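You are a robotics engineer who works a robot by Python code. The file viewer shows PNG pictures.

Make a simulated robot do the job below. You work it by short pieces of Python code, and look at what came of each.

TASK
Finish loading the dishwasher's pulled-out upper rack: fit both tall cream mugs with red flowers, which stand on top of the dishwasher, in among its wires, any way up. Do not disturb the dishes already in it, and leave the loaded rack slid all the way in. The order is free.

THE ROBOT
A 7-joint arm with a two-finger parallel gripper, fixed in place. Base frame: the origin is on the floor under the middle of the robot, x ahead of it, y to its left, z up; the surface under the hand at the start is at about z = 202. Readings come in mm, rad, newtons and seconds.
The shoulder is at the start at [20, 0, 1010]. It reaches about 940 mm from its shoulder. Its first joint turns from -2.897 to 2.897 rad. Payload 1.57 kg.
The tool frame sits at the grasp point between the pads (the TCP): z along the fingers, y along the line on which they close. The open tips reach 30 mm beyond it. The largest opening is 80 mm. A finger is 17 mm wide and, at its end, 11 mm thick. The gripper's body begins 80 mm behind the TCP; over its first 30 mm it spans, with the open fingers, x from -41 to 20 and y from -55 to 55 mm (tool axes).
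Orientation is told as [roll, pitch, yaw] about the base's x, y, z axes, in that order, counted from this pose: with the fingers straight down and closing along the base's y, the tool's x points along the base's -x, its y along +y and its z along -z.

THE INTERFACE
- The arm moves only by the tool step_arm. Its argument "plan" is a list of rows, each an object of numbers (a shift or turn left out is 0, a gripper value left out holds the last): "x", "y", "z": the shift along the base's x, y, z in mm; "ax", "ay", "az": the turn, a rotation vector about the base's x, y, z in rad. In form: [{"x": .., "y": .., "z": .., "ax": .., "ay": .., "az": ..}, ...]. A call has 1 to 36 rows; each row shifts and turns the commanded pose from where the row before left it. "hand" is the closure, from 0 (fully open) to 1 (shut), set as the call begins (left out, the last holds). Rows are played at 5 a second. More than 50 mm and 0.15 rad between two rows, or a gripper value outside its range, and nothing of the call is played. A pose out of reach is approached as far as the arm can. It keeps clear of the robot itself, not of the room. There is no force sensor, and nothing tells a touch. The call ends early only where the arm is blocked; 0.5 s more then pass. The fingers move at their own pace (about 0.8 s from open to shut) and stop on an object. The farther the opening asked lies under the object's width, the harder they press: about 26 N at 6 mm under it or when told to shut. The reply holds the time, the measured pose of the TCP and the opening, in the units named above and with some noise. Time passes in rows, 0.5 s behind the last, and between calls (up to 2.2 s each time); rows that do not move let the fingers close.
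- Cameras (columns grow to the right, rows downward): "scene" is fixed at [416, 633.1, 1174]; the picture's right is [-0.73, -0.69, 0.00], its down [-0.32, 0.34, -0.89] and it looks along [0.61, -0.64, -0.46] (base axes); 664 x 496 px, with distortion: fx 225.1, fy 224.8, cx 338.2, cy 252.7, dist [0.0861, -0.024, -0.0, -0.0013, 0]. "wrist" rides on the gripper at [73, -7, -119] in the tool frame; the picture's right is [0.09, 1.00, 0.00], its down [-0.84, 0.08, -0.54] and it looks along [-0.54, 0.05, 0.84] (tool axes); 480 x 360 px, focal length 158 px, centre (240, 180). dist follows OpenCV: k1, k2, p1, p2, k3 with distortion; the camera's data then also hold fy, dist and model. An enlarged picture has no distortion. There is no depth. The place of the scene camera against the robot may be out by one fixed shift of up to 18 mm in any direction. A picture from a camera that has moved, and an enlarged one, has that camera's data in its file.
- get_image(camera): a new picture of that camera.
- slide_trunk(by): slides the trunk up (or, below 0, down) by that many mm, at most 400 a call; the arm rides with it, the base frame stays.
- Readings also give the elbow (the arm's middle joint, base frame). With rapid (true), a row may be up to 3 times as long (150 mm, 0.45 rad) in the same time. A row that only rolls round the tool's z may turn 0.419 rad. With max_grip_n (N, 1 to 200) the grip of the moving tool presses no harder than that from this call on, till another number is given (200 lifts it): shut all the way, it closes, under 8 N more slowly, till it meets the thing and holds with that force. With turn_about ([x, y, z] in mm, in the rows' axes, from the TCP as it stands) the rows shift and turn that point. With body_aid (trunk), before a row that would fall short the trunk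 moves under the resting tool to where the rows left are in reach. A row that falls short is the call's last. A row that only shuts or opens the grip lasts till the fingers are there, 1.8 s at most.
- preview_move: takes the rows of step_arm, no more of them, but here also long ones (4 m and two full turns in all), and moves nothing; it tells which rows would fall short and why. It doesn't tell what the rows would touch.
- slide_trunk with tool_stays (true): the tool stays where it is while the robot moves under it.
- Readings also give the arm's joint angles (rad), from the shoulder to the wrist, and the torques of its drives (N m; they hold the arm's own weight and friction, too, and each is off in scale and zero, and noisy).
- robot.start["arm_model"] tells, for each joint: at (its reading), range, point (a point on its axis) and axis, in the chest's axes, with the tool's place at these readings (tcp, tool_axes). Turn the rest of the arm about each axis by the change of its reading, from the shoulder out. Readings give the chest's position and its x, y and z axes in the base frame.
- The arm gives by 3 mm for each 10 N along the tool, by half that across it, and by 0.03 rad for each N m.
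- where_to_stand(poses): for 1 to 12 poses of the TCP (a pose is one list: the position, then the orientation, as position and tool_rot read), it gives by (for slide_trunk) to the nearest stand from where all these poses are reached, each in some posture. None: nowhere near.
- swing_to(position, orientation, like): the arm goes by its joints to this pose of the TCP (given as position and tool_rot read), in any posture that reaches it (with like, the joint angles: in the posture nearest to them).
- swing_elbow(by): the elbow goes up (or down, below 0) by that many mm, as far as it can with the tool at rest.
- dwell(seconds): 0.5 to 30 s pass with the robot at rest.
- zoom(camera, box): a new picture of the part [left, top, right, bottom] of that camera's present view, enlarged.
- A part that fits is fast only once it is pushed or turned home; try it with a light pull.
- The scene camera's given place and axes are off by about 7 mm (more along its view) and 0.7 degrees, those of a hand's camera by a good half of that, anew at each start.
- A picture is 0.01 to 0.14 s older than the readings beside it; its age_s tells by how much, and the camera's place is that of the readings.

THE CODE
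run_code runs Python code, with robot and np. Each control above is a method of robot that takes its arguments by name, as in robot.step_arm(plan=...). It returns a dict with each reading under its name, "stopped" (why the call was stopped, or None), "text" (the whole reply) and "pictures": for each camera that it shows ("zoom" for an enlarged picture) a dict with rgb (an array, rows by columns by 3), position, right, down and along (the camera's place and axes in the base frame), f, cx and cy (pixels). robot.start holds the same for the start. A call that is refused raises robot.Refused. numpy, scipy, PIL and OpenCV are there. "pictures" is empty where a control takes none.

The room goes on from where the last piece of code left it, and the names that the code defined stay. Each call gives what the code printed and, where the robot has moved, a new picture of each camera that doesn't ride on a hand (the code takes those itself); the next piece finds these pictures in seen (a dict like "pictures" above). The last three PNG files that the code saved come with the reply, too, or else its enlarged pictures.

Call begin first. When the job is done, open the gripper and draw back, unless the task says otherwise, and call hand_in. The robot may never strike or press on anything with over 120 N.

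Request:
begin()

```text
The code runs in /workdir/runs/start0.
time_s: 0.0
position: [429.0, 198.8, 1100.8]
tool_rot: [-0.001, 0.0, -0.001]
grip_width: 80.0
joint angles: [-0.288, 0.194, 0.195, 1.573, -0.038, 1.379, 0.487]
joint torques: [0.02, -11.98, -0.09, -6.93, -0.06, 0.03, -0.04]
elbow: [117.0, 36.6, 1355.3]
trunk travel left (down, up): [-25.0, 90.0]
chest position: [-1.0, 0.1, 1010.0]
chest axes: [[1.0, 0.0, 0.0], [0.0, 1.0, 0.0], [0.0, 0.0, 1.0]]
at 0 s; pictures: scene
```

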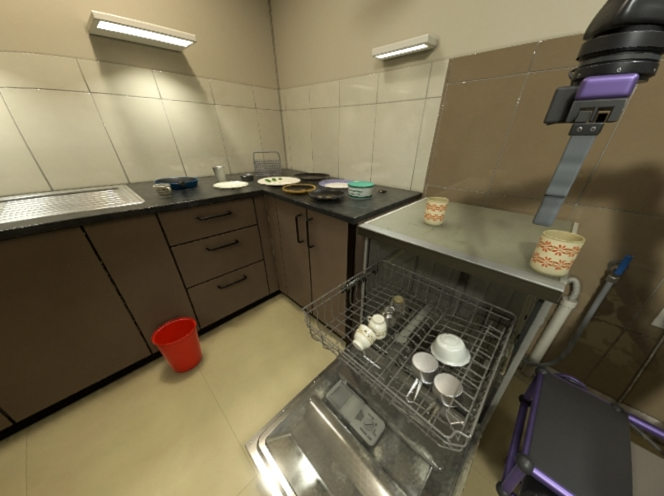

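```python
print(robot.start.keys())
print(robot.start['arm_model'])
print(robot.start['text'])
from PIL import Image
def save(p,name,scale=1):
    im=Image.fromarray(p['rgb'].astype(np.uint8))
    if scale!=1: im=im.resize((int(im.width*scale),int(im.height*scale)),Image.LANCZOS)
    im.save(name)
r=robot.get_image(camera='wrist'); w0=r['pictures']['wrist']; print({k:v for k,v in w0.items() if k!='rgb'})
save(w0,'w.png',2)
r=robot.zoom(camera='scene',box=[290,240,540,470]); z0=r['pictures']['zoom']; print({k:v for k,v in z0.items() if k!='rgb'}, z0['rgb'].shape)
save(z0,'z1.png')
r=robot.zoom(camera='scene',box=[400,160,620,325]); z1=r['pictures']['zoom']; print({k:v for k,v in z1.items() if k!='rgb'})
save(z1,'z2.png')
print({k:v for k,v in robot.start['pictures']['scene'].items() if k!='rgb'})
```

```text
dict_keys(['stopped', 'text', 'time_s', 'position', 'tool_rot', 'grip_width', 'joint angles', 'joint torques', 'elbow', 'trunk travel left (down, up)', 'chest position', 'chest axes', 'pictures', 'arm_model'])
{'at': [-0.28746, 0.19408, 0.19583, 1.57167, -0.03822, 1.37951, 0.48695], 'range': [[-2.86234, 2.86234], [-1.46608, 2.05949], [-2.56563, 2.56563], [0.03491, 2.56563], [-2.86234, 2.86234], [-2.00713, 2.00713], [-3.00197, 3.00197]], 'point': [[20.0, 0.0, -150.0], [20.0, 0.0, 0.0], [40.0, 5.9, 106.0], [117.8, 36.2, 346.4], [221.7, 89.7, 360.5], [428.2, 199.0, 315.3], [428.2, 199.0, 245.3]], 'axis': [[0.0, 0.0, -1.0], [-0.2836, 0.959, 0.0], [0.1849, 0.0547, 0.9812], [-0.4612, 0.8865, 0.0375], [0.8677, 0.4594, -0.19], [-0.4679, 0.8838, -0.0001], [0.0001, -0.0001, -1.0]], 'slides': [False, False, False, False, False, False, False], 'tcp': [428.2, 199.0, 90.3], 'tool_axes': [[-1.0, 0.0, -0.0001], [0.0, 1.0, -0.0001], [0.0001, -0.0001, -1.0]]}
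time_s: 0.0
position: [429.0, 198.8, 1100.8]
tool_rot: [-0.001, 0.0, -0.001]
grip_width: 80.0
joint angles: [-0.288, 0.194, 0.195, 1.573, -0.038, 1.379, 0.487]
joint torques: [0.02, -11.98, -0.09, -6.93, -0.06, 0.03, -0.04]
elbow: [117.0, 36.6, 1355.3]
trunk travel left (down, up): [-25.0, 90.0]
chest position: [-1.0, 0.1, 1010.0]
chest axes: [[1.0, 0.0, 0.0], [0.0, 1.0, 0.0], [0.0, 0.0, 1.0]]
{'position': array([ 355.9,  192.5, 1220. ]), 'right': array([-9.240e-02,  9.958e-01,  5.000e-04]), 'down': array([0.8372, 0.0773, 0.5413]), 'along': array([ 0.5389,  0.0505, -0.8408]), 'f': 158.4, 'cx': 240.0, 'cy': 180.0, 'age_s': 0.039}
{'position': array([ 416. ,  633.1, 1174. ]), 'right': array([-0.7254, -0.6883,  0.    ]), 'down': array([-0.3185,  0.3356, -0.8865]), 'along': array([ 0.6102, -0.6431, -0.4626]), 'f': 513.3, 'cx': 166.9, 'cy': 28.8, 'age_s': 0.036} (498, 664, 3)
{'position': array([ 416. ,  633.1, 1174. ]), 'right': array([-0.7254, -0.6883,  0.    ]), 'down': array([-0.3185,  0.3356, -0.8865]), 'along': array([ 0.6102, -0.6431, -0.4626]), 'f': 689.5, 'cx': -165.0, 'cy': 279.1, 'age_s': 0.036}
{'position': array([ 416. ,  633.1, 1174. ]), 'right': array([-0.7254, -0.6883,  0.    ]), 'down': array([-0.3185,  0.3356, -0.8865]), 'along': array([ 0.6102, -0.6431, -0.4626]), 'f': 225.1, 'cx': 338.2, 'cy': 252.7, 'fy': 224.8, 'dist': array([ 0.0861, -0.024 , -0.    , -0.0013,  0.    ]), 'model': 'radial', 'age_s': 0.036}
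at 0 s; pictures: w.png, z1.png, z2.png
```

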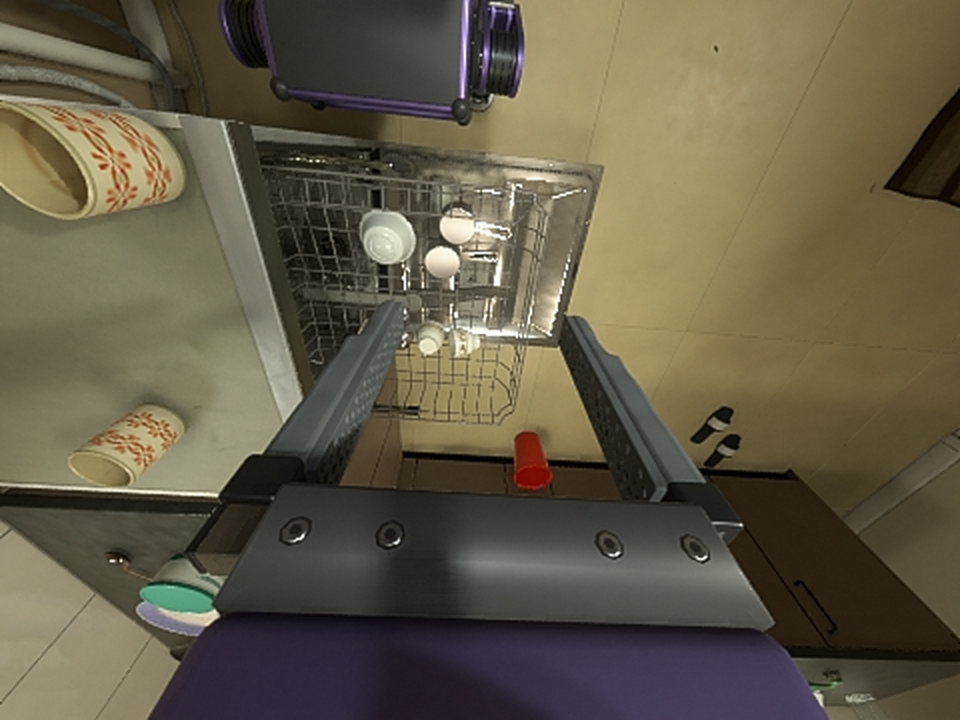

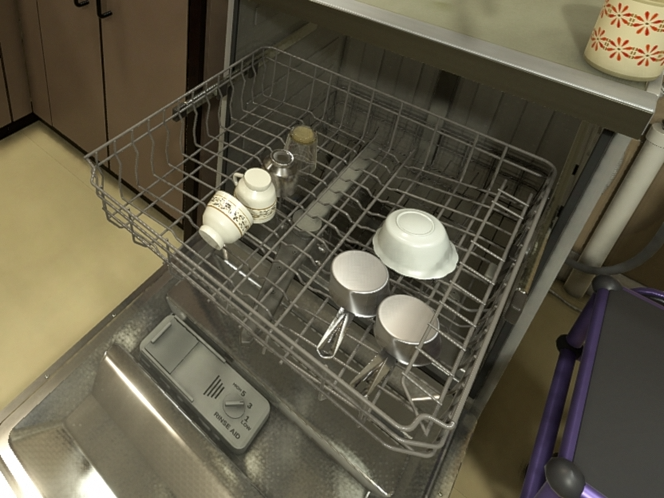

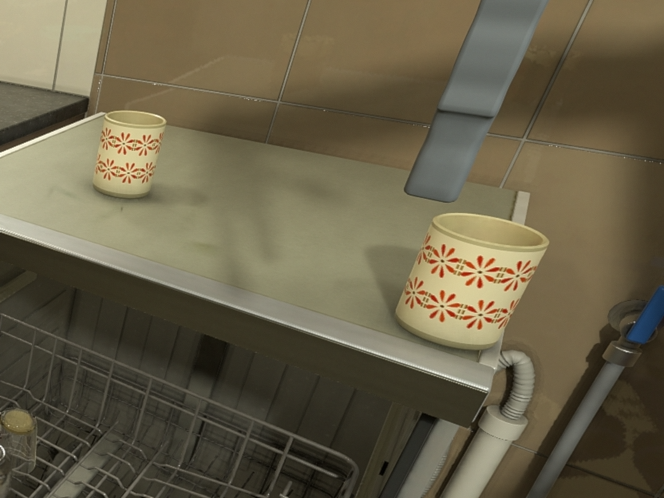

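```python
import cv2
from scipy.spatial.transform import Rotation as Rot
from PIL import ImageDraw
np.set_printoptions(precision=1,suppress=True)
def ray(p,u,v):
    if 'dist' in p:
        K=np.array([[p['f'],0,p['cx']],[0,p['fy'],p['cy']],[0,0,1]])
        xy=cv2.undistortPoints(np.array([[[u,v]]],float),K,np.array(p['dist'])).ravel()
    else:
        xy=[(u-p['cx'])/p['f'],(v-p['cy'])/p['f']]
    d=xy[0]*p['right']+xy[1]*p['down']+p['along']
    return np.array(p['position'],float), d/np.linalg.norm(d)
def proj(p,P):
    P=np.atleast_2d(np.array(P,float))-p['position']
    c=np.stack([P@p['right'],P@p['down'],P@p['along']],1)
    x=c[:,0]/c[:,2]; y=c[:,1]/c[:,2]
    if 'dist' in p:
        k1,k2,p1,p2,k3=p['dist']; r2=x*x+y*y; rad=1+k1*r2+k2*r2**2+k3*r2**3
        x,y=x*rad+2*p1*x*y+p2*(r2+2*x*x), y*rad+p1*(r2+2*y*y)+2*p2*x*y
    return np.stack([p['cx']+p['f']*x,p['cy']+p.get('fy',p['f'])*y],1)
def tri(*obs):
    A=np.zeros((3,3));b=np.zeros(3);rs=[]
    for p,u,v in obs:
        o,d=ray(p,u,v);M=np.eye(3)-np.outer(d,d);A+=M;b+=M@o;rs.append((o,M))
    X=np.linalg.solve(A,b)
    return X,np.array([np.linalg.norm(M@(X-o)) for o,M in rs])
def onz(p,u,v,z):
    o,d=ray(p,u,v);return o+d*(z-o[2])/d[2]
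print('near mug rim', tri((z1,490,233),(w0,27/2,158/2)))
print('far mug rim', tri((z1,135,118),(w0,100/2,468/2)))
print('bowl', tri((z0,412,223),(w0,382/2,242/2)))
print('pan1', tri((z0,358,268),(w0,442/2,263/2)))
print('pan2', tri((z0,408,316),(w0,457/2,226/2)))
print('cup', tri((z0,257,178),(w0,429/2,343/2)))
print('top corner', tri((z1,493,385),(w0,226/2,121/2)))
print('rack corner far front', tri((z0,88,156),(w0,515/2,417/2)))
```

```text
near mug rim (array([ 385.3, -145.3,  937. ]), array([3.4, 3.4]))
far mug rim (array([ 742.3, -269.4,  948.3]), array([0.2, 0.2]))
bowl (array([515.1,  19.4, 592.5]), array([5.2, 5.2]))
pan1 (array([543.1, 133.8, 584.8]), array([1.8, 1.8]))
pan2 (array([469.9, 160.3, 591.4]), array([1.5, 1.5]))
cup (array([718. , 112. , 608.6]), array([3.9, 3.9]))
top corner (array([347.5, -46.8, 848.3]), array([2.9, 2.9]))
rack corner far front (array([852.8, 318.2, 693.4]), array([11.6, 11.6]))
at 0 s; pictures: none, as the robot has not moved
```

```python
R0=np.array([[-1,0,0],[0,1,0],[0,0,-1.]])
def RR(rpy): return Rot.from_euler('xyz',rpy).as_matrix()@R0
def rpy_of(R): return Rot.from_matrix(R@R0.T).as_euler('xyz')
S={'last':robot.start}
def upd(r):
    if 'position' in r: S['last']=r
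    return r
def pose():
    r=S['last'];return np.array(r['position'],float),RR(r['tool_rot'])
def show(r=None):
    r=r or S['last']
    print('t',r['time_s'],'pos',np.round(r['position'],1),'rot',[round(float(a),3) for a in r['tool_rot']],'w',r['grip_width'],'stopped',r['stopped'])
    print('   q',[round(float(a),2) for a in r['joint angles']],'tau',[round(float(a),2) for a in r['joint torques']],'elbow',r['elbow'],'trunk',r.get('trunk travel left (down, up)'))
def rows_between(p0,Ra,p1,Rb,step=40,astep=0.12):
    d=np.array(p1,float)-p0; rv=Rot.from_matrix(Rb@Ra.T).as_rotvec()
    n=max(1,int(np.ceil(max(np.linalg.norm(d)/step,np.linalg.norm(rv)/astep))))
    return [dict(x=float(d[0]/n),y=float(d[1]/n),z=float(d[2]/n),ax=float(rv[0]/n),ay=float(rv[1]/n),az=float(rv[2]/n)) for _ in range(n)]
def goto(p=None,R=None,step=40,astep=0.12,quiet=False,**kw):
    p0,Ra=pose()
    if p is None:p=p0
    if R is None:R=Ra
    R=np.array(R,float)
    if R.shape==(3,):R=RR(R)
    rows=rows_between(p0,Ra,p,R,step,astep)
    for i in range(0,len(rows),36):
        r=upd(robot.step_arm(plan=rows[i:i+36],**kw))
        if r['stopped']: break
    if not quiet or r['stopped']: show(r)
    return r
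def prev(p,R):
    p0,Ra=pose(); R=np.array(R,float)
    if R.shape==(3,):R=RR(R)
    r=robot.preview_move(plan=rows_between(p0,Ra,p,R,4000,7)); print(r['text'])
def wrist(name=None,scale=2):
    r=robot.get_image(camera='wrist'); p=r['pictures']['wrist']
    if name: save(p,name,scale)
    return p
def zoom(cam,box,name=None):
    r=robot.zoom(camera=cam,box=[int(b) for b in box]); p=r['pictures']['zoom']
    if name: save(p,name)
    return p
r=goto([430,-60,1100],[0,0,0]); print(r['text'])
w1=wrist('w1.png')
r=goto([600,-60,1100],[0,0,0])
w2=wrist('w2.png')
```

```text
t 1.9 pos [ 427.8  -60.5 1098.4] rot [0.001, 0.0, -0.001] w 80.0 stopped None
   q [0.08, 0.08, -0.07, 1.72, 0.01, 1.35, -0.15] tau [-0.47, -10.34, -0.19, -6.71, -0.05, -0.09, -0.02] elbow [81.5, -9.3, 1370.3] trunk [-25.0, 90.0]
time_s: 1.9
position: [427.8, -60.5, 1098.4]
tool_rot: [0.001, 0.0, -0.001]
grip_width: 80.0
joint angles: [0.082, 0.077, -0.072, 1.717, 0.009, 1.349, -0.155]
joint torques: [-0.47, -10.34, -0.19, -6.71, -0.05, -0.09, -0.02]
elbow: [81.5, -9.3, 1370.3]
joints allow a turn about the tool's z of: [3.142, -2.793]
trunk travel left (down, up): [-25.0, 90.0]
chest position: [-1.0, 0.2, 1010.0]
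chest axes: [[1.0, 0.0, 0.0], [0.0, 1.0, -0.0001], [0.0, 0.0001, 1.0]]
t 3.4 pos [ 602.   -59.9 1103. ] rot [-0.001, 0.002, -0.001] w 80.0 stopped None
   q [0.07, 0.61, -0.06, 0.93, 0.03, 1.6, -0.12] tau [-0.58, -18.52, -0.33, -6.69, -0.02, -0.07, -0.02] elbow [255.6, -18.1, 1281.8] trunk [-25.0, 90.0]
at 3 s; pictures: scene, w1.png, w2.png
```

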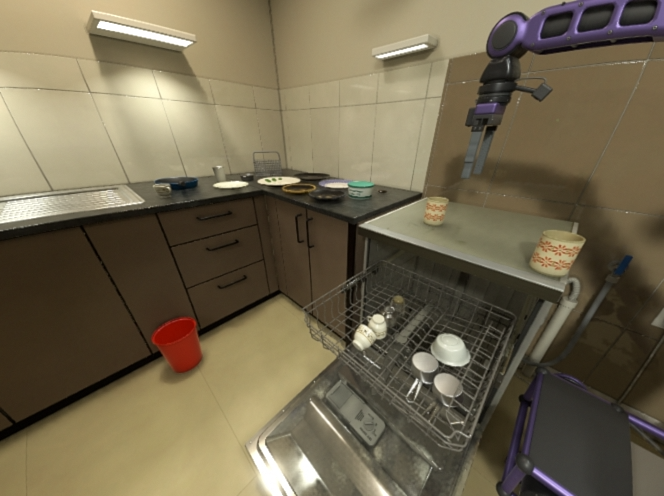

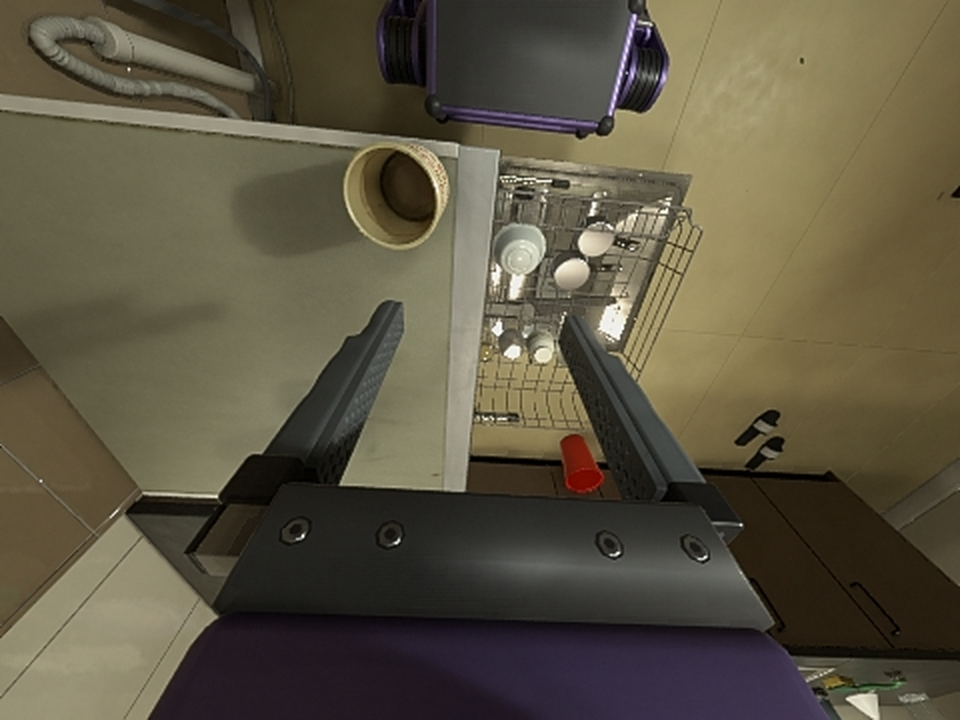

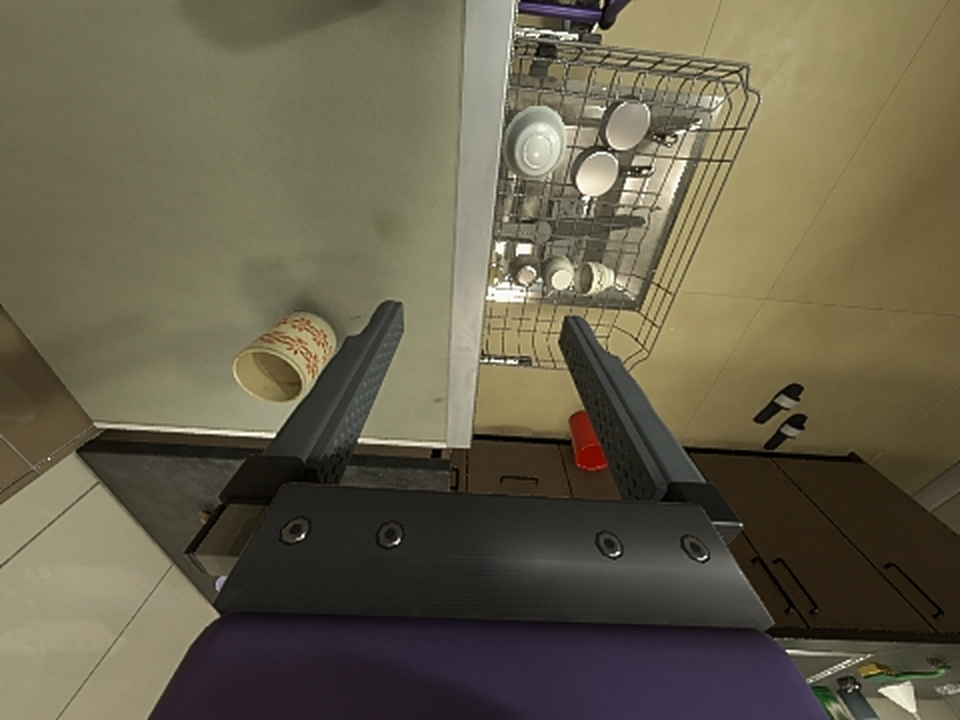

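```python
zm2a=zoom('wrist',[95,130,195,205])
r=goto([720,-200,1100],[0,0,0])
w3=wrist()
c=proj(w3,[742,-269,920])[0]
zm2b=zoom('wrist',[c[0]-60,c[1]-45,c[0]+60,c[1]+45],'a.png')
r=goto([420,-145,1100],[0,0,0])
w4=wrist()
c=proj(w4,[385,-145,920])[0]
zm1b=zoom('wrist',[c[0]-60,c[1]-45,c[0]+60,c[1]+45],'b.png')
r=goto([640,130,1000],[0,0,0])
w5=wrist('w5.png')
```

```text
t 4.4 pos [ 650.7 -115.9 1102.3] rot [0.001, -0.002, -0.001] w 80.0 stopped None
   q [0.18, 1.01, -0.02, 0.21, 0.02, 1.92, -0.18] tau [-0.26, -23.08, -0.29, -6.22, -0.15, -0.14, -0.11] elbow [339.7, -58.5, 1170.8] trunk [-25.0, 90.0]
t 6.5 pos [ 416.9 -146.2 1099.4] rot [0.001, -0.003, 0.0] w 80.0 stopped None
   q [0.27, 0.1, -0.09, 1.68, 0.01, 1.35, -0.36] tau [-0.02, -10.92, -0.76, -7.28, -0.11, 0.0, 0.02] elbow [88.8, -21.3, 1363.2] trunk [-25.0, 90.0]
t 9.1 pos [640.2 131.2 998.5] rot [-0.001, 0.007, 0.0] w 80.0 stopped None
   q [-0.18, 0.8, 0.06, 0.9, -0.04, 1.44, 0.23] tau [0.72, -21.74, 0.07, -7.13, 0.0, 0.02, -0.12] elbow [302.3, 53.7, 1233.8] trunk [-25.0, 90.0]
at 9 s; pictures: scene, a.png, b.png, w5.png
```

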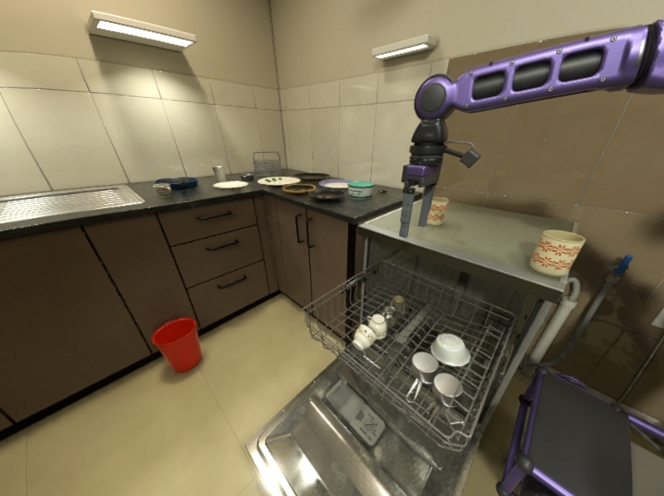

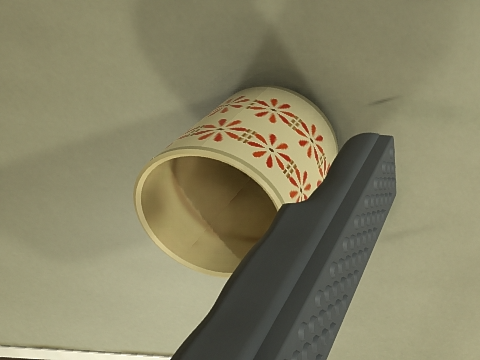

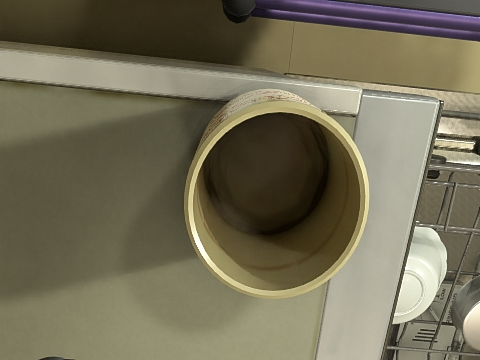

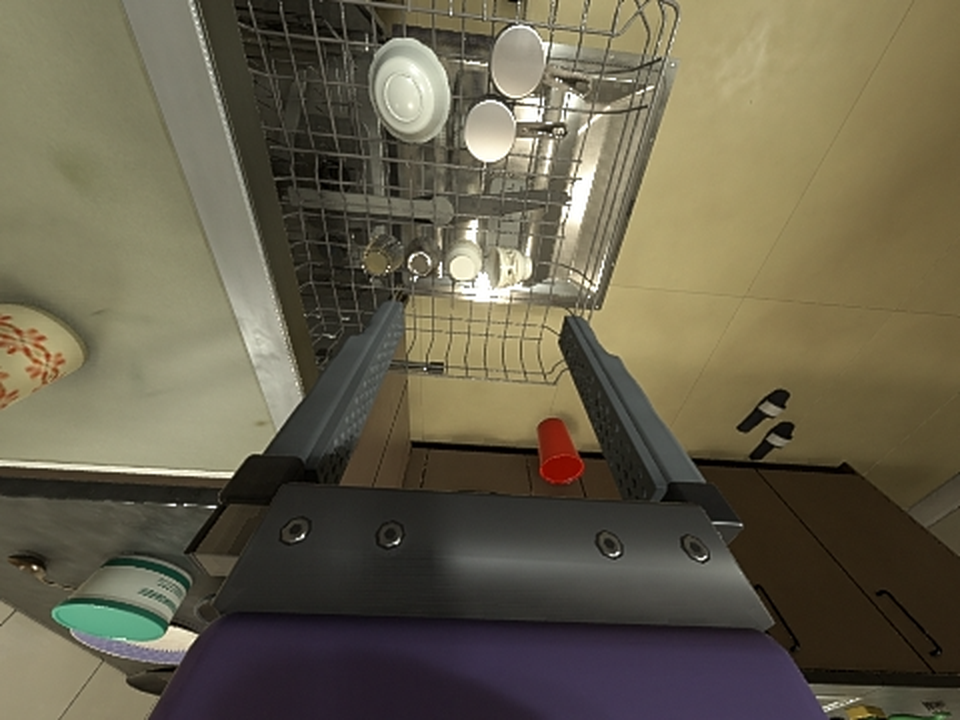

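```python
r5a=zoom('wrist',[110,0,270,120]); save(r5a,'a.png',2)
r5b=zoom('wrist',[130,90,290,210]); save(r5b,'b.png',2)
s1=zoom('scene',[300,255,440,380]); save(s1,'c.png',1.5)
```

```text
at 9 s; pictures: a.png, b.png, c.png
```

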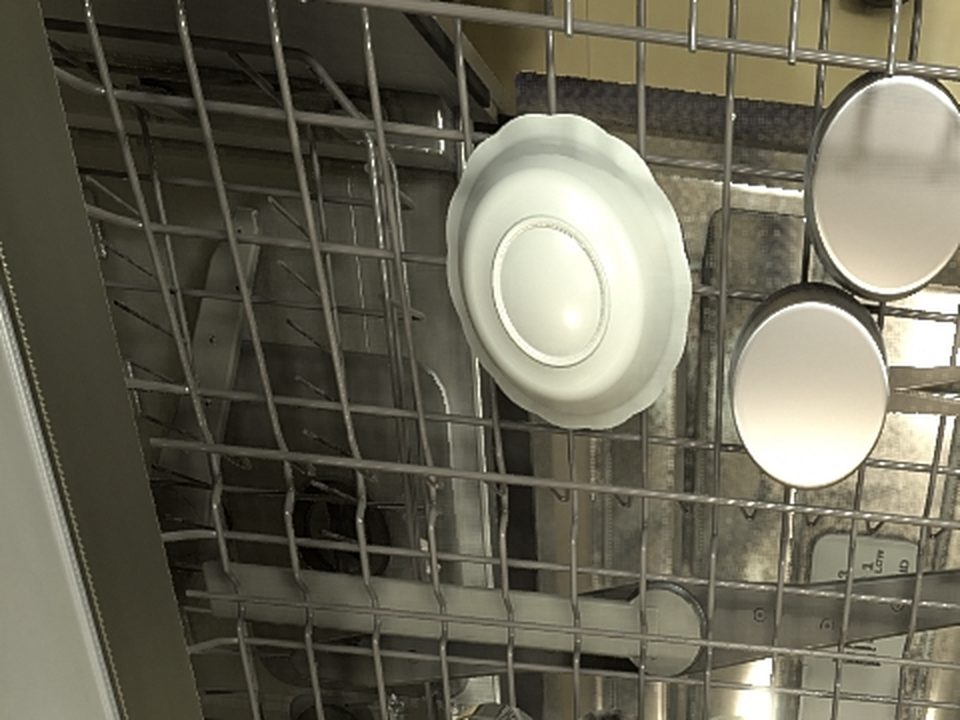

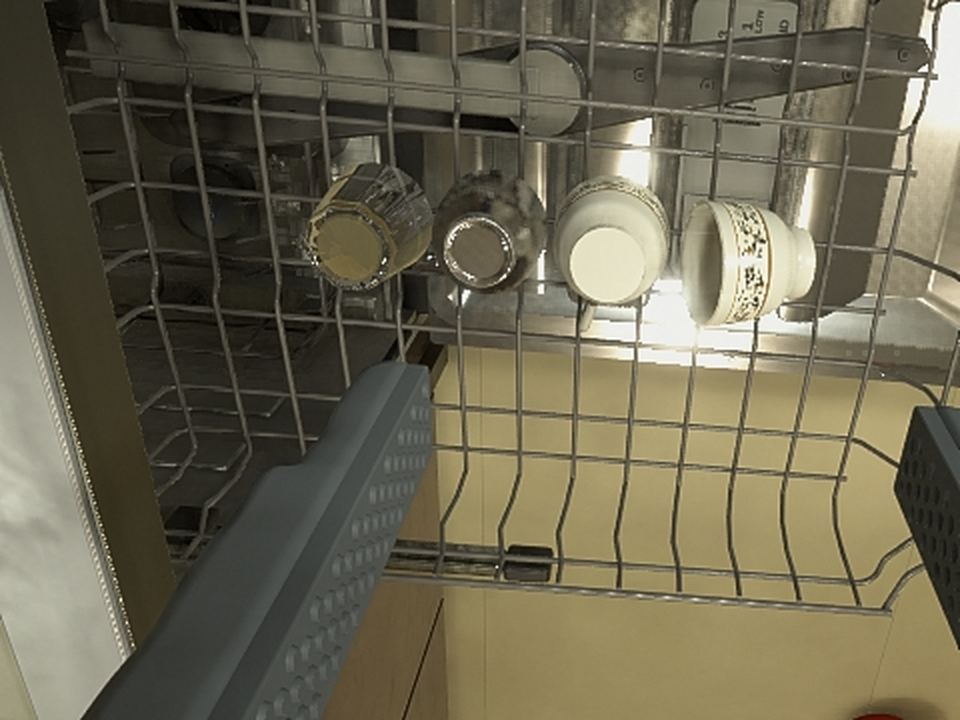

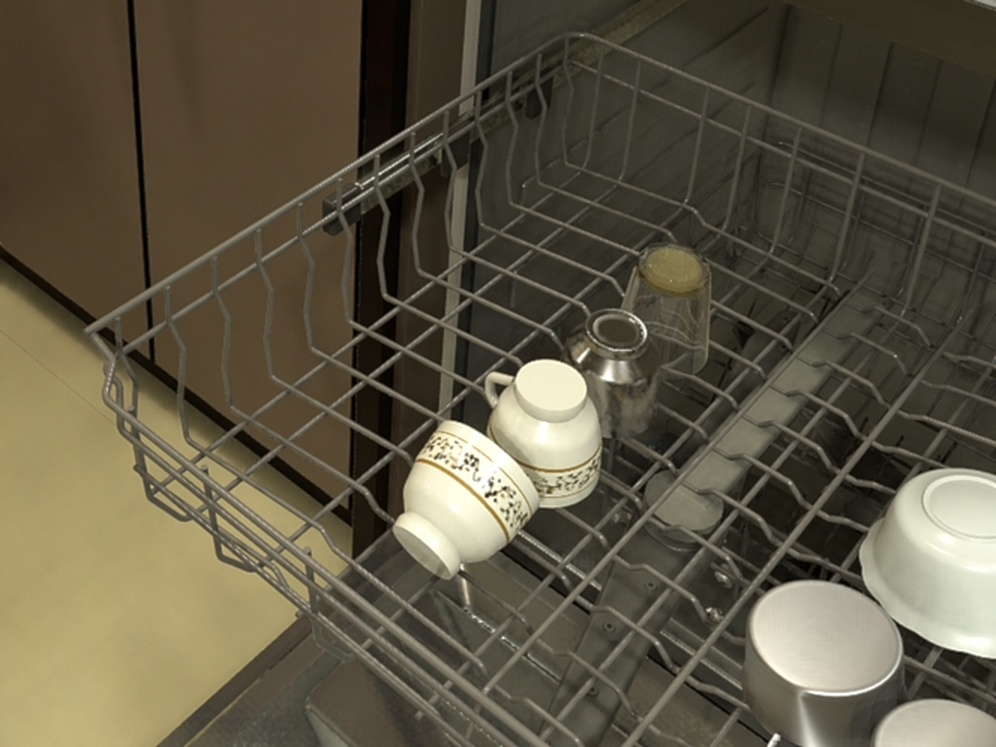

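```python
def mosaic(box=(80,0,400,240),k=3,name=None):
    l,t,r_,b=box; tw,th=480//k,360//k
    nx=int(np.ceil((r_-l)/tw)); ny=int(np.ceil((b-t)/th))
    out=np.zeros((ny*360,nx*480,3),np.uint8); first=None
    for j in range(ny):
        for i in range(nx):
            p=zoom('wrist',[l+i*tw,t+j*th,l+(i+1)*tw,t+(j+1)*th])
            if first is None:first=dict(p)
            out[j*360:(j+1)*360,i*480:(i+1)*480]=p['rgb']
    first['rgb']=out
    if name: save(first,name)
    return first
views=[]
m=mosaic(k=4,box=(120,0,360,270)); views.append(m); print({k:v for k,v in m.items() if k!='rgb'})
r=goto([690,160,900],[0,-0.25,0])
m=mosaic(k=4,box=(120,0,360,270),name='a.png'); views.append(m)
r=goto([740,160,850],[0,0,0])
m=mosaic(k=4,box=(120,0,360,270),name='b.png'); views.append(m)
```

```text
{'position': array([ 567.4,  125.9, 1119.2]), 'right': array([-0.1,  1. , -0. ]), 'down': array([0.8, 0.1, 0.5]), 'along': array([ 0.5,  0. , -0.8]), 'f': 633.7, 'cx': 480.0, 'cy': 720.0, 'age_s': 0.052}
t 10.2 pos [689.2 159.3 901.7] rot [-0.005, -0.247, 0.009] w 80.0 stopped None
   q [-0.24, 0.86, 0.02, 1.09, -0.1, 0.95, 0.29] tau [-0.13, -21.74, 0.21, -7.04, -0.17, -0.32, -0.06] elbow [305.1, 72.4, 1218.2] trunk [-25.0, 90.0]
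t 11.2 pos [727.1 158.8 863.3] rot [0.007, -0.075, 0.0] w 80.0 stopped None
   q [-0.22, 1.3, 0.05, 0.33, -0.06, 1.44, 0.24] tau [-0.19, -25.47, -0.09, -7.34, -0.05, -0.13, -0.03] elbow [368.5, 78.3, 1071.8] trunk [-25.0, 90.0]
at 11 s; pictures: scene, a.png, b.png
```

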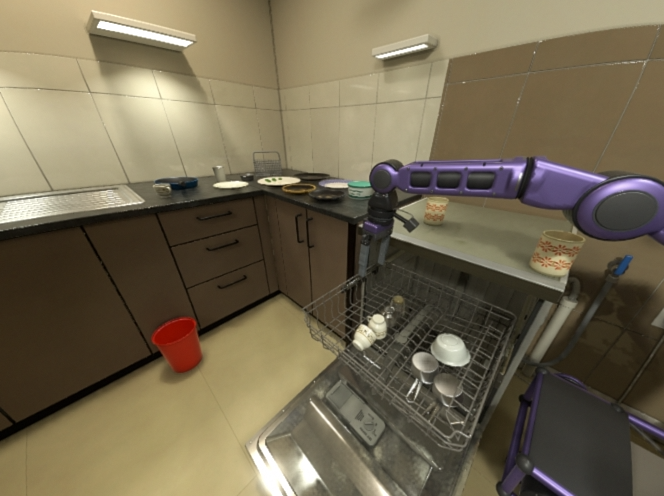

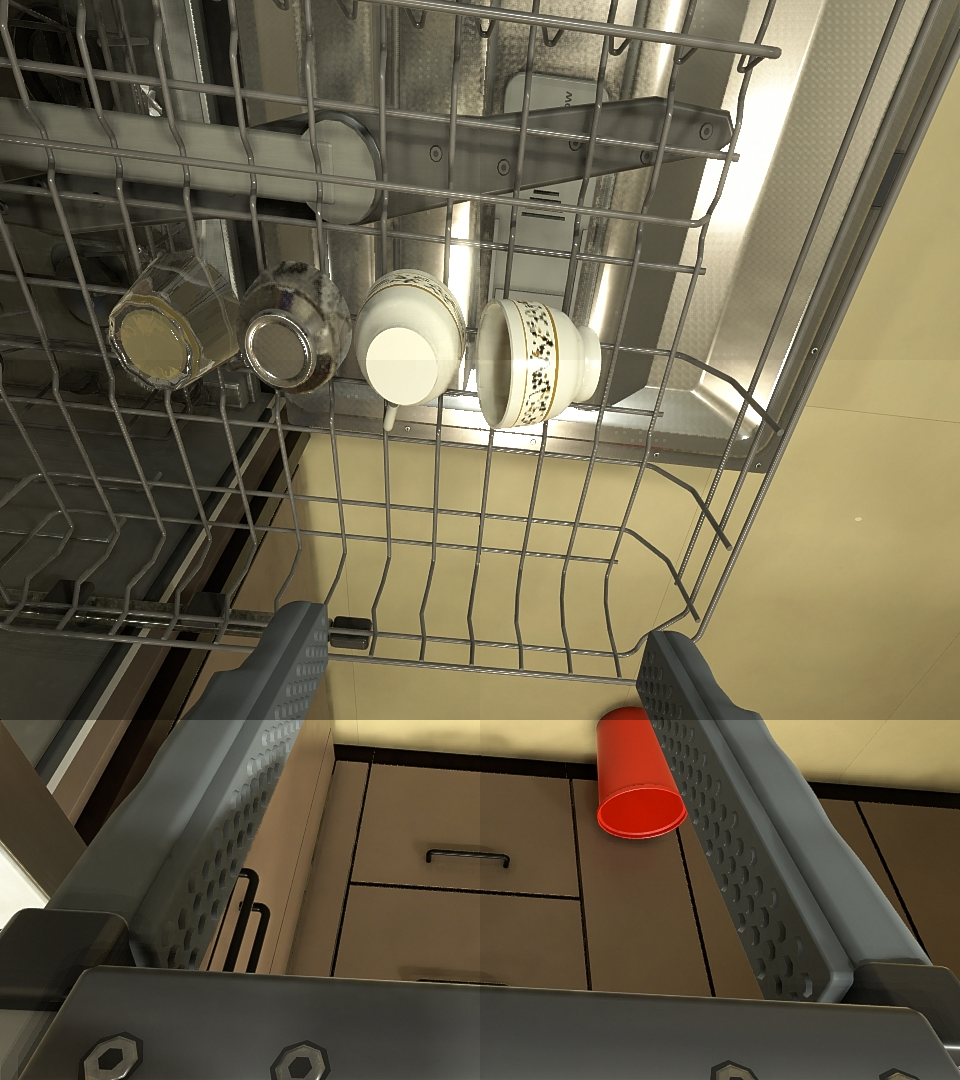

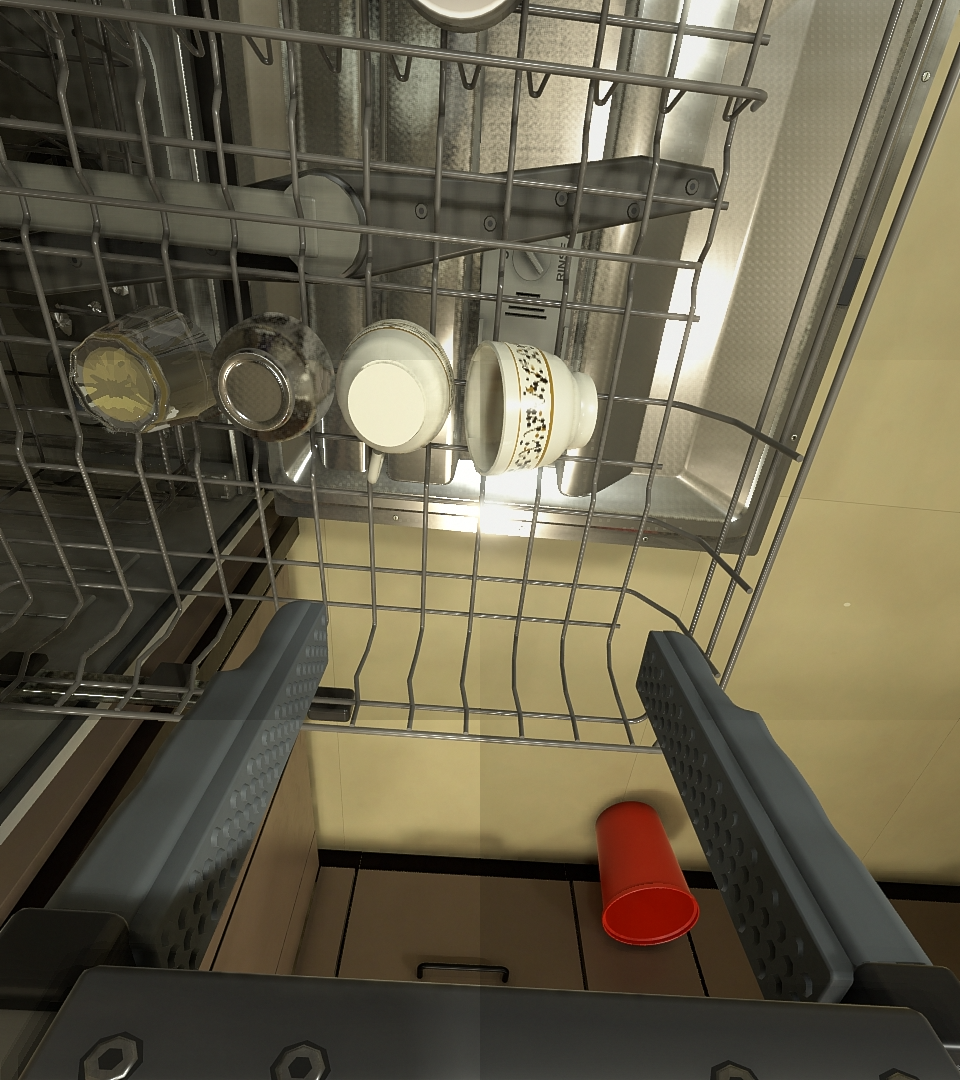

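```python
r=goto([520,160,830],[0,-0.45,0])
m=mosaic(k=4,box=(120,0,360,270),name='a.png'); views.append(m)
r=goto([560,160,830],[0,0,0])
m=mosaic(k=4,box=(120,0,360,270),name='b.png'); views.append(m)
r=goto([620,330,830],[0,0,0])
r=goto([620,330,830],RR([0,0,-1.2]))
m=mosaic(k=3,box=(80,0,400,240),name='c.png'); views.append(m)
```

```text
t 13.2 pos [520.2 163.1 829.3] rot [-0.002, -0.452, 0.0] w 80.0 stopped None
   q [-0.61, 0.53, -0.26, 2.04, -0.25, 0.17, 0.64] tau [-0.22, -15.64, -1.04, -4.77, 0.01, -0.29, -0.04] elbow [198.1, 115.9, 1303.2] trunk [-25.0, 90.0]
t 14.5 pos [561.3 158.5 831.7] rot [-0.009, 0.006, -0.005] w 80.0 stopped None
   q [-0.24, 0.75, 0.06, 1.51, -0.06, 0.89, 0.33] tau [-0.67, -19.09, -0.07, -5.76, -0.04, -0.09, 0.0] elbow [282.2, 68.5, 1247.2] trunk [-25.0, 90.0]
t 15.9 pos [619.6 332.3 827. ] rot [0.005, 0.0, 0.005] w 80.0 stopped None
   q [-0.48, 1.14, 0.07, 0.75, -0.06, 1.25, 0.52] tau [0.64, -24.39, 0.06, -6.78, 0.06, -0.11, -0.01] elbow [321.9, 160.4, 1126.6] trunk [-25.0, 90.0]
t 18.6 pos [618.1 327.1 832.2] rot [0.0, 0.001, -1.202] w 80.0 stopped None
   q [-0.55, 1.12, -0.14, 0.78, 0.13, 1.25, 1.65] tau [0.07, -23.29, -0.87, -7.19, -0.07, -0.1, -0.11] elbow [310.0, 174.8, 1135.8] trunk [-25.0, 90.0]
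at 19 s; pictures: scene, a.png, b.png, c.png
```

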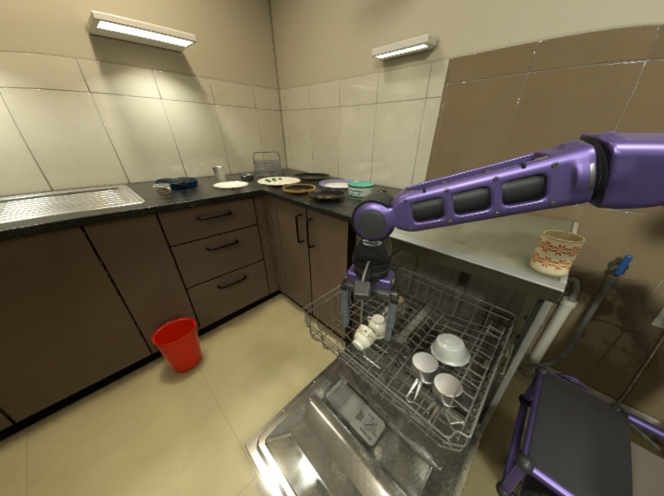

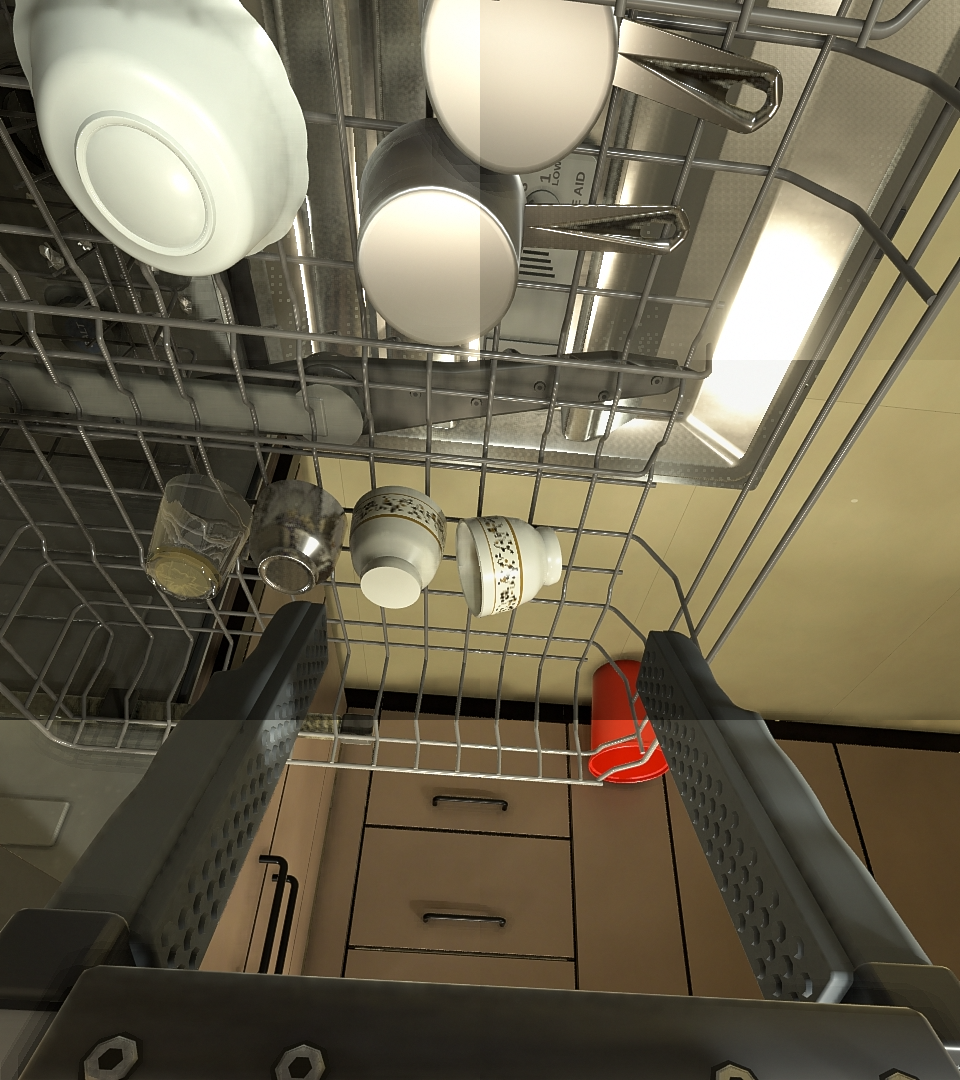

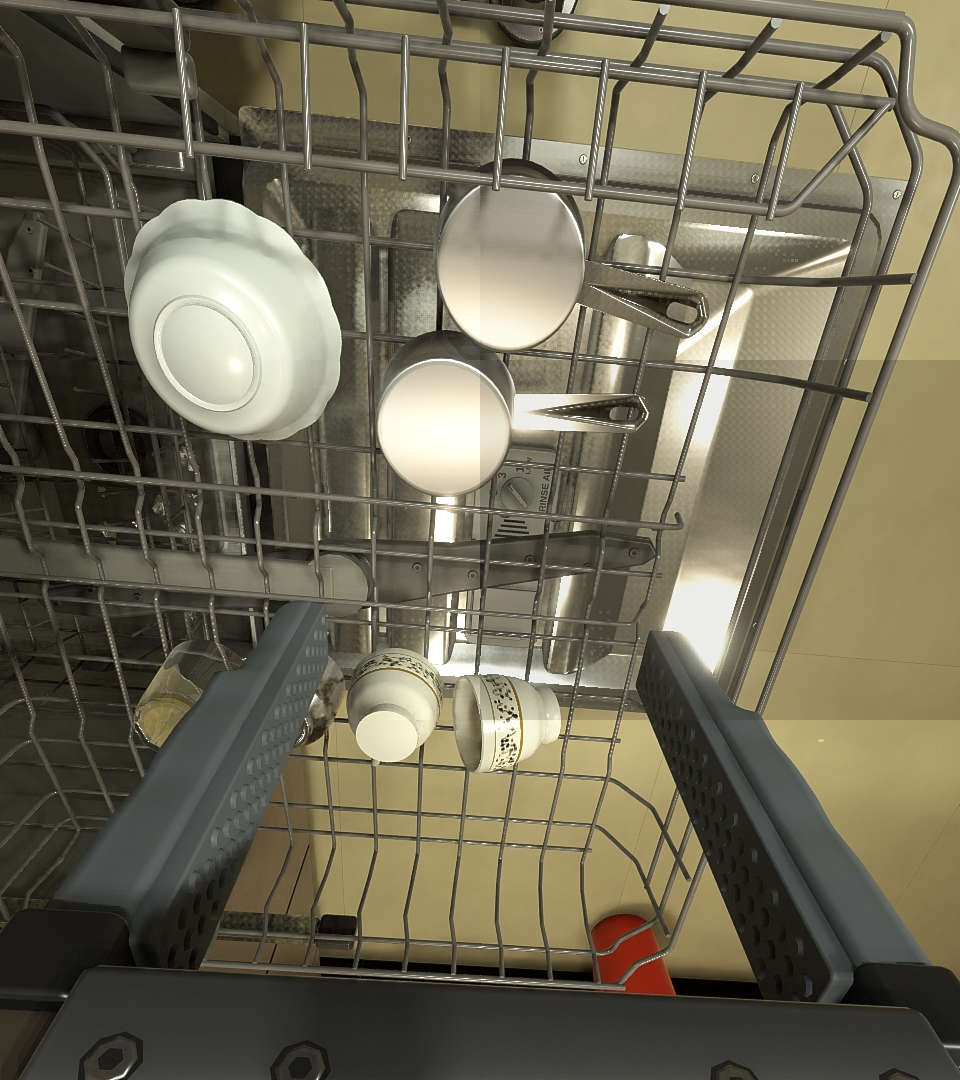

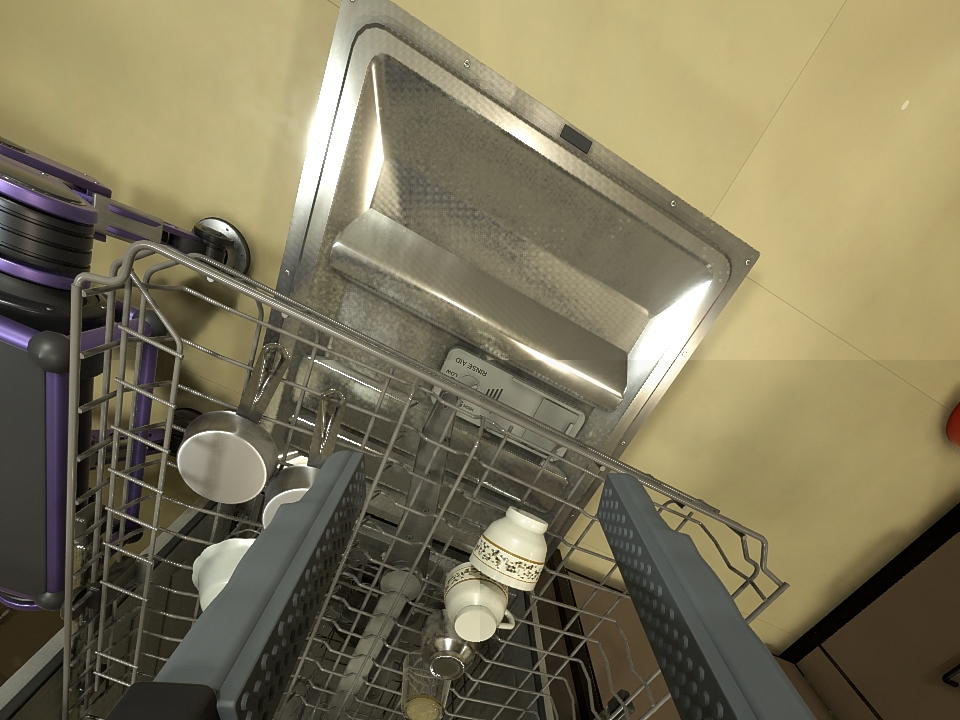

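```python
V=views
pts={'A':[(1,617,562),(2,619,626),(3,587,658),(4,591,851)],
'B':[(1,626,530),(2,628,591),(3,593,641),(4,596,826)],
'C':[(1,648,464),(2,643,519),(3,610,606),(4,611,779)],
'D':[(1,662,414),(2,661,466),(3,623,572),(4,620,741)],
'E':[(1,672,352),(2,671,402),(3,633,535)],
'F':[(1,705,271),(2,699,319),(3,655,485)],
'G':[(1,706,222),(2,699,265),(4,638,624)],
'H':[(1,739,157),(2,727,206),(3,677,413),(4,660,575)],
'I':[(1,779,52),(2,765,95),(3,708,374),(4,680,521)],
'J':[(2,769,40),(3,713,303),(4,684,479)],
'K':[(3,776,172),(4,710,370)],
'L':[(3,829,39),(4,735,277)],
'cupbase':[(1,401,366),(2,386,405),(3,390,587),(4,386,735),(5,475,623)],
'cup2base':[(1,598,368),(2,594,408),(3,558,556),(4,556,715),(5,528,514)],
'steel':[(1,280,347),(2,255,390),(3,287,574),(5,450,662)],
'glass':[(1,155,340),(2,112,382),(3,184,575),(5,424,708)],
'pan1':[(3,438,267),(4,444,428)],
'pan2':[(4,511,258),(5,223,466)],
'bowl':[(3,146,183),(4,208,353)],
'frontTopE':[(1,778,430),(2,799,458)],
'frontTopK':[(3,931,299),(4,868,397)],
'farcorner':[(3,622-20,783),(4,622,987),(5,788,587)],
'hub':[(1,340,170),(2,322,225),(3,328,413),(4,340,584),(5,400,585)],
}
for k,o in pts.items():
    print(k,*tri(*[(V[i],u,v) for i,u,v in o]))
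for v in V: print(v['position'])
```

```text
A [872.  280.6 544.4] [1.1 0.4 1.4 1.9]
B [840.2 278.8 548.8] [1.2 0.4 1.1 0.9]
C [783.6 277.5 557. ] [1.8 3.3 0.5 1.6]
D [750.7 279.7 551.6] [0.7 0.8 0.5 1.1]
E [713.1 275.5 551.4] [1.1 0.6 1.4]
F [669.5 279.3 551.7] [0.8 0.5 0.4]
G [644.8 265.2 576.2] [1.1 0.9 0.3]
H [619.5 278.5 551.3] [1.5 0.3 2.4 1.1]
I [580.6 276.4 574.8] [0.7 0.6 0.9 1.5]
J [559.7 277.4 550.4] [1.3 3.5 2.2]
K [502.  276.4 560.1] [0.4 0.4]
L [460.9 275.  566.8] [0.2 0.2]
cupbase [719.1 109.9 614.5] [0.9 1.  1.2 0.4 1.3]
cup2base [717.1 223.3 578.5] [2.5 1.  2.4 0.4 2.1]
steel [721.   41.1 607. ] [2.6 2.4 3.  3.9]
glass [721.3 -25.3 617. ] [2.8 4.  1.7 3. ]
pan1 [539.1 135.3 590.6] [0.3 0.3]
pan2 [467.2 161.2 598.7] [2.3 2.3]
bowl [514.   23.2 607.9] [0.5 0.5]
frontTopE [716.1 315.5 650.9] [0.4 0.4]
frontTopK [502.2 312.3 659.1] [0. 0.]
farcorner [901.5 293.4 659.6] [1.9 0.7 2.6]
hub [647.6  67.2 543.8] [1.6 1.3 1.8 2.  2.2]
[ 567.4  125.9 1119.2]
[590.5 152.4 999.1]
[644.9 152.3 977.6]
[401.7 155.7 907. ]
[487.6 152.3 951.9]
[585.  392.5 953.1]
at 19 s; pictures: none, as the robot has not moved
```

```python
from scipy.optimize import least_squares
def circ_res(par,obs):
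    cx,cy,cz,r=par;res=[]
    for p,pts in obs:
        for u,v in pts:
            o,d=ray(p,u,v); X=o+d*(cz-o[2])/d[2]
            res.append((np.hypot(X[0]-cx,X[1]-cy)-r))
    return res
obs1=[(zm1b,[(184,200),(369,200),(276,298),(272,100),(207,137),(345,133),(343,264),(210,270)]),
      (w1,[(344/2,194/2),(446/2,192/2),(396/2,249/2),(394/2,142/2)]),
      (z1,[(432,220),(548,243)])]
f=least_squares(circ_res,[385,-145,940,40],args=(obs1[:2],));print(f.x,np.array(f.fun))
f=least_squares(circ_res,[385,-145,940,40],args=(obs1,));print(f.x,np.array(f.fun))
def overlay(p,curves,name,scale=2,cols=None):
    im=Image.fromarray(p['rgb'].astype(np.uint8)); im=im.resize((int(im.width*scale),int(im.height*scale)),Image.LANCZOS); d=ImageDraw.Draw(im)
    for i,c in enumerate(curves):
        uv=(proj(p,c))*scale
        col=(cols[i] if cols else ['lime','cyan','magenta','yellow'][i%4])
        if len(uv)==1: d.ellipse([uv[0,0]-3,uv[0,1]-3,uv[0,0]+3,uv[0,1]+3],outline=col)
        else: d.line([tuple(x) for x in uv],fill=col,width=1)
    if name: im.save(name)
    return im
def circ(c,r,n=(0,0,1)):
    n=np.array(n,float);n/=np.linalg.norm(n);a=np.cross(n,[0,1,0.01]);a/=np.linalg.norm(a);b=np.cross(n,a)
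    t=np.linspace(0,2*np.pi,60);return np.array(c)+r*(np.outer(np.cos(t),a)+np.outer(np.sin(t),b))
x=f.x
overlay(z1,[circ(x[:3],x[3]),circ([x[0],x[1],850],x[3])],'a.png',1.5)
overlay(zm1b,[circ(x[:3],x[3]),circ([x[0],x[1],850],x[3])],'b.png')
overlay(w0,[circ(x[:3],x[3]),circ([x[0],x[1],850],x[3])],'c.png')
```

```text
[ 390.  -130.3  943.9   37.7] [-0.3 -0.2 -0.2 -0.4 -0.5 -1.1 -0.5 -0.4  1.9  2.1 -0.4 -0.1]
[ 388.8 -130.2  945.8   37.6] [-0.2 -0.7  0.5 -1.4 -1.1 -2.1 -0.3  0.3  1.3  2.1  0.3 -1.3 -1.5  4.2]
at 19 s; pictures: a.png, b.png, c.png
```

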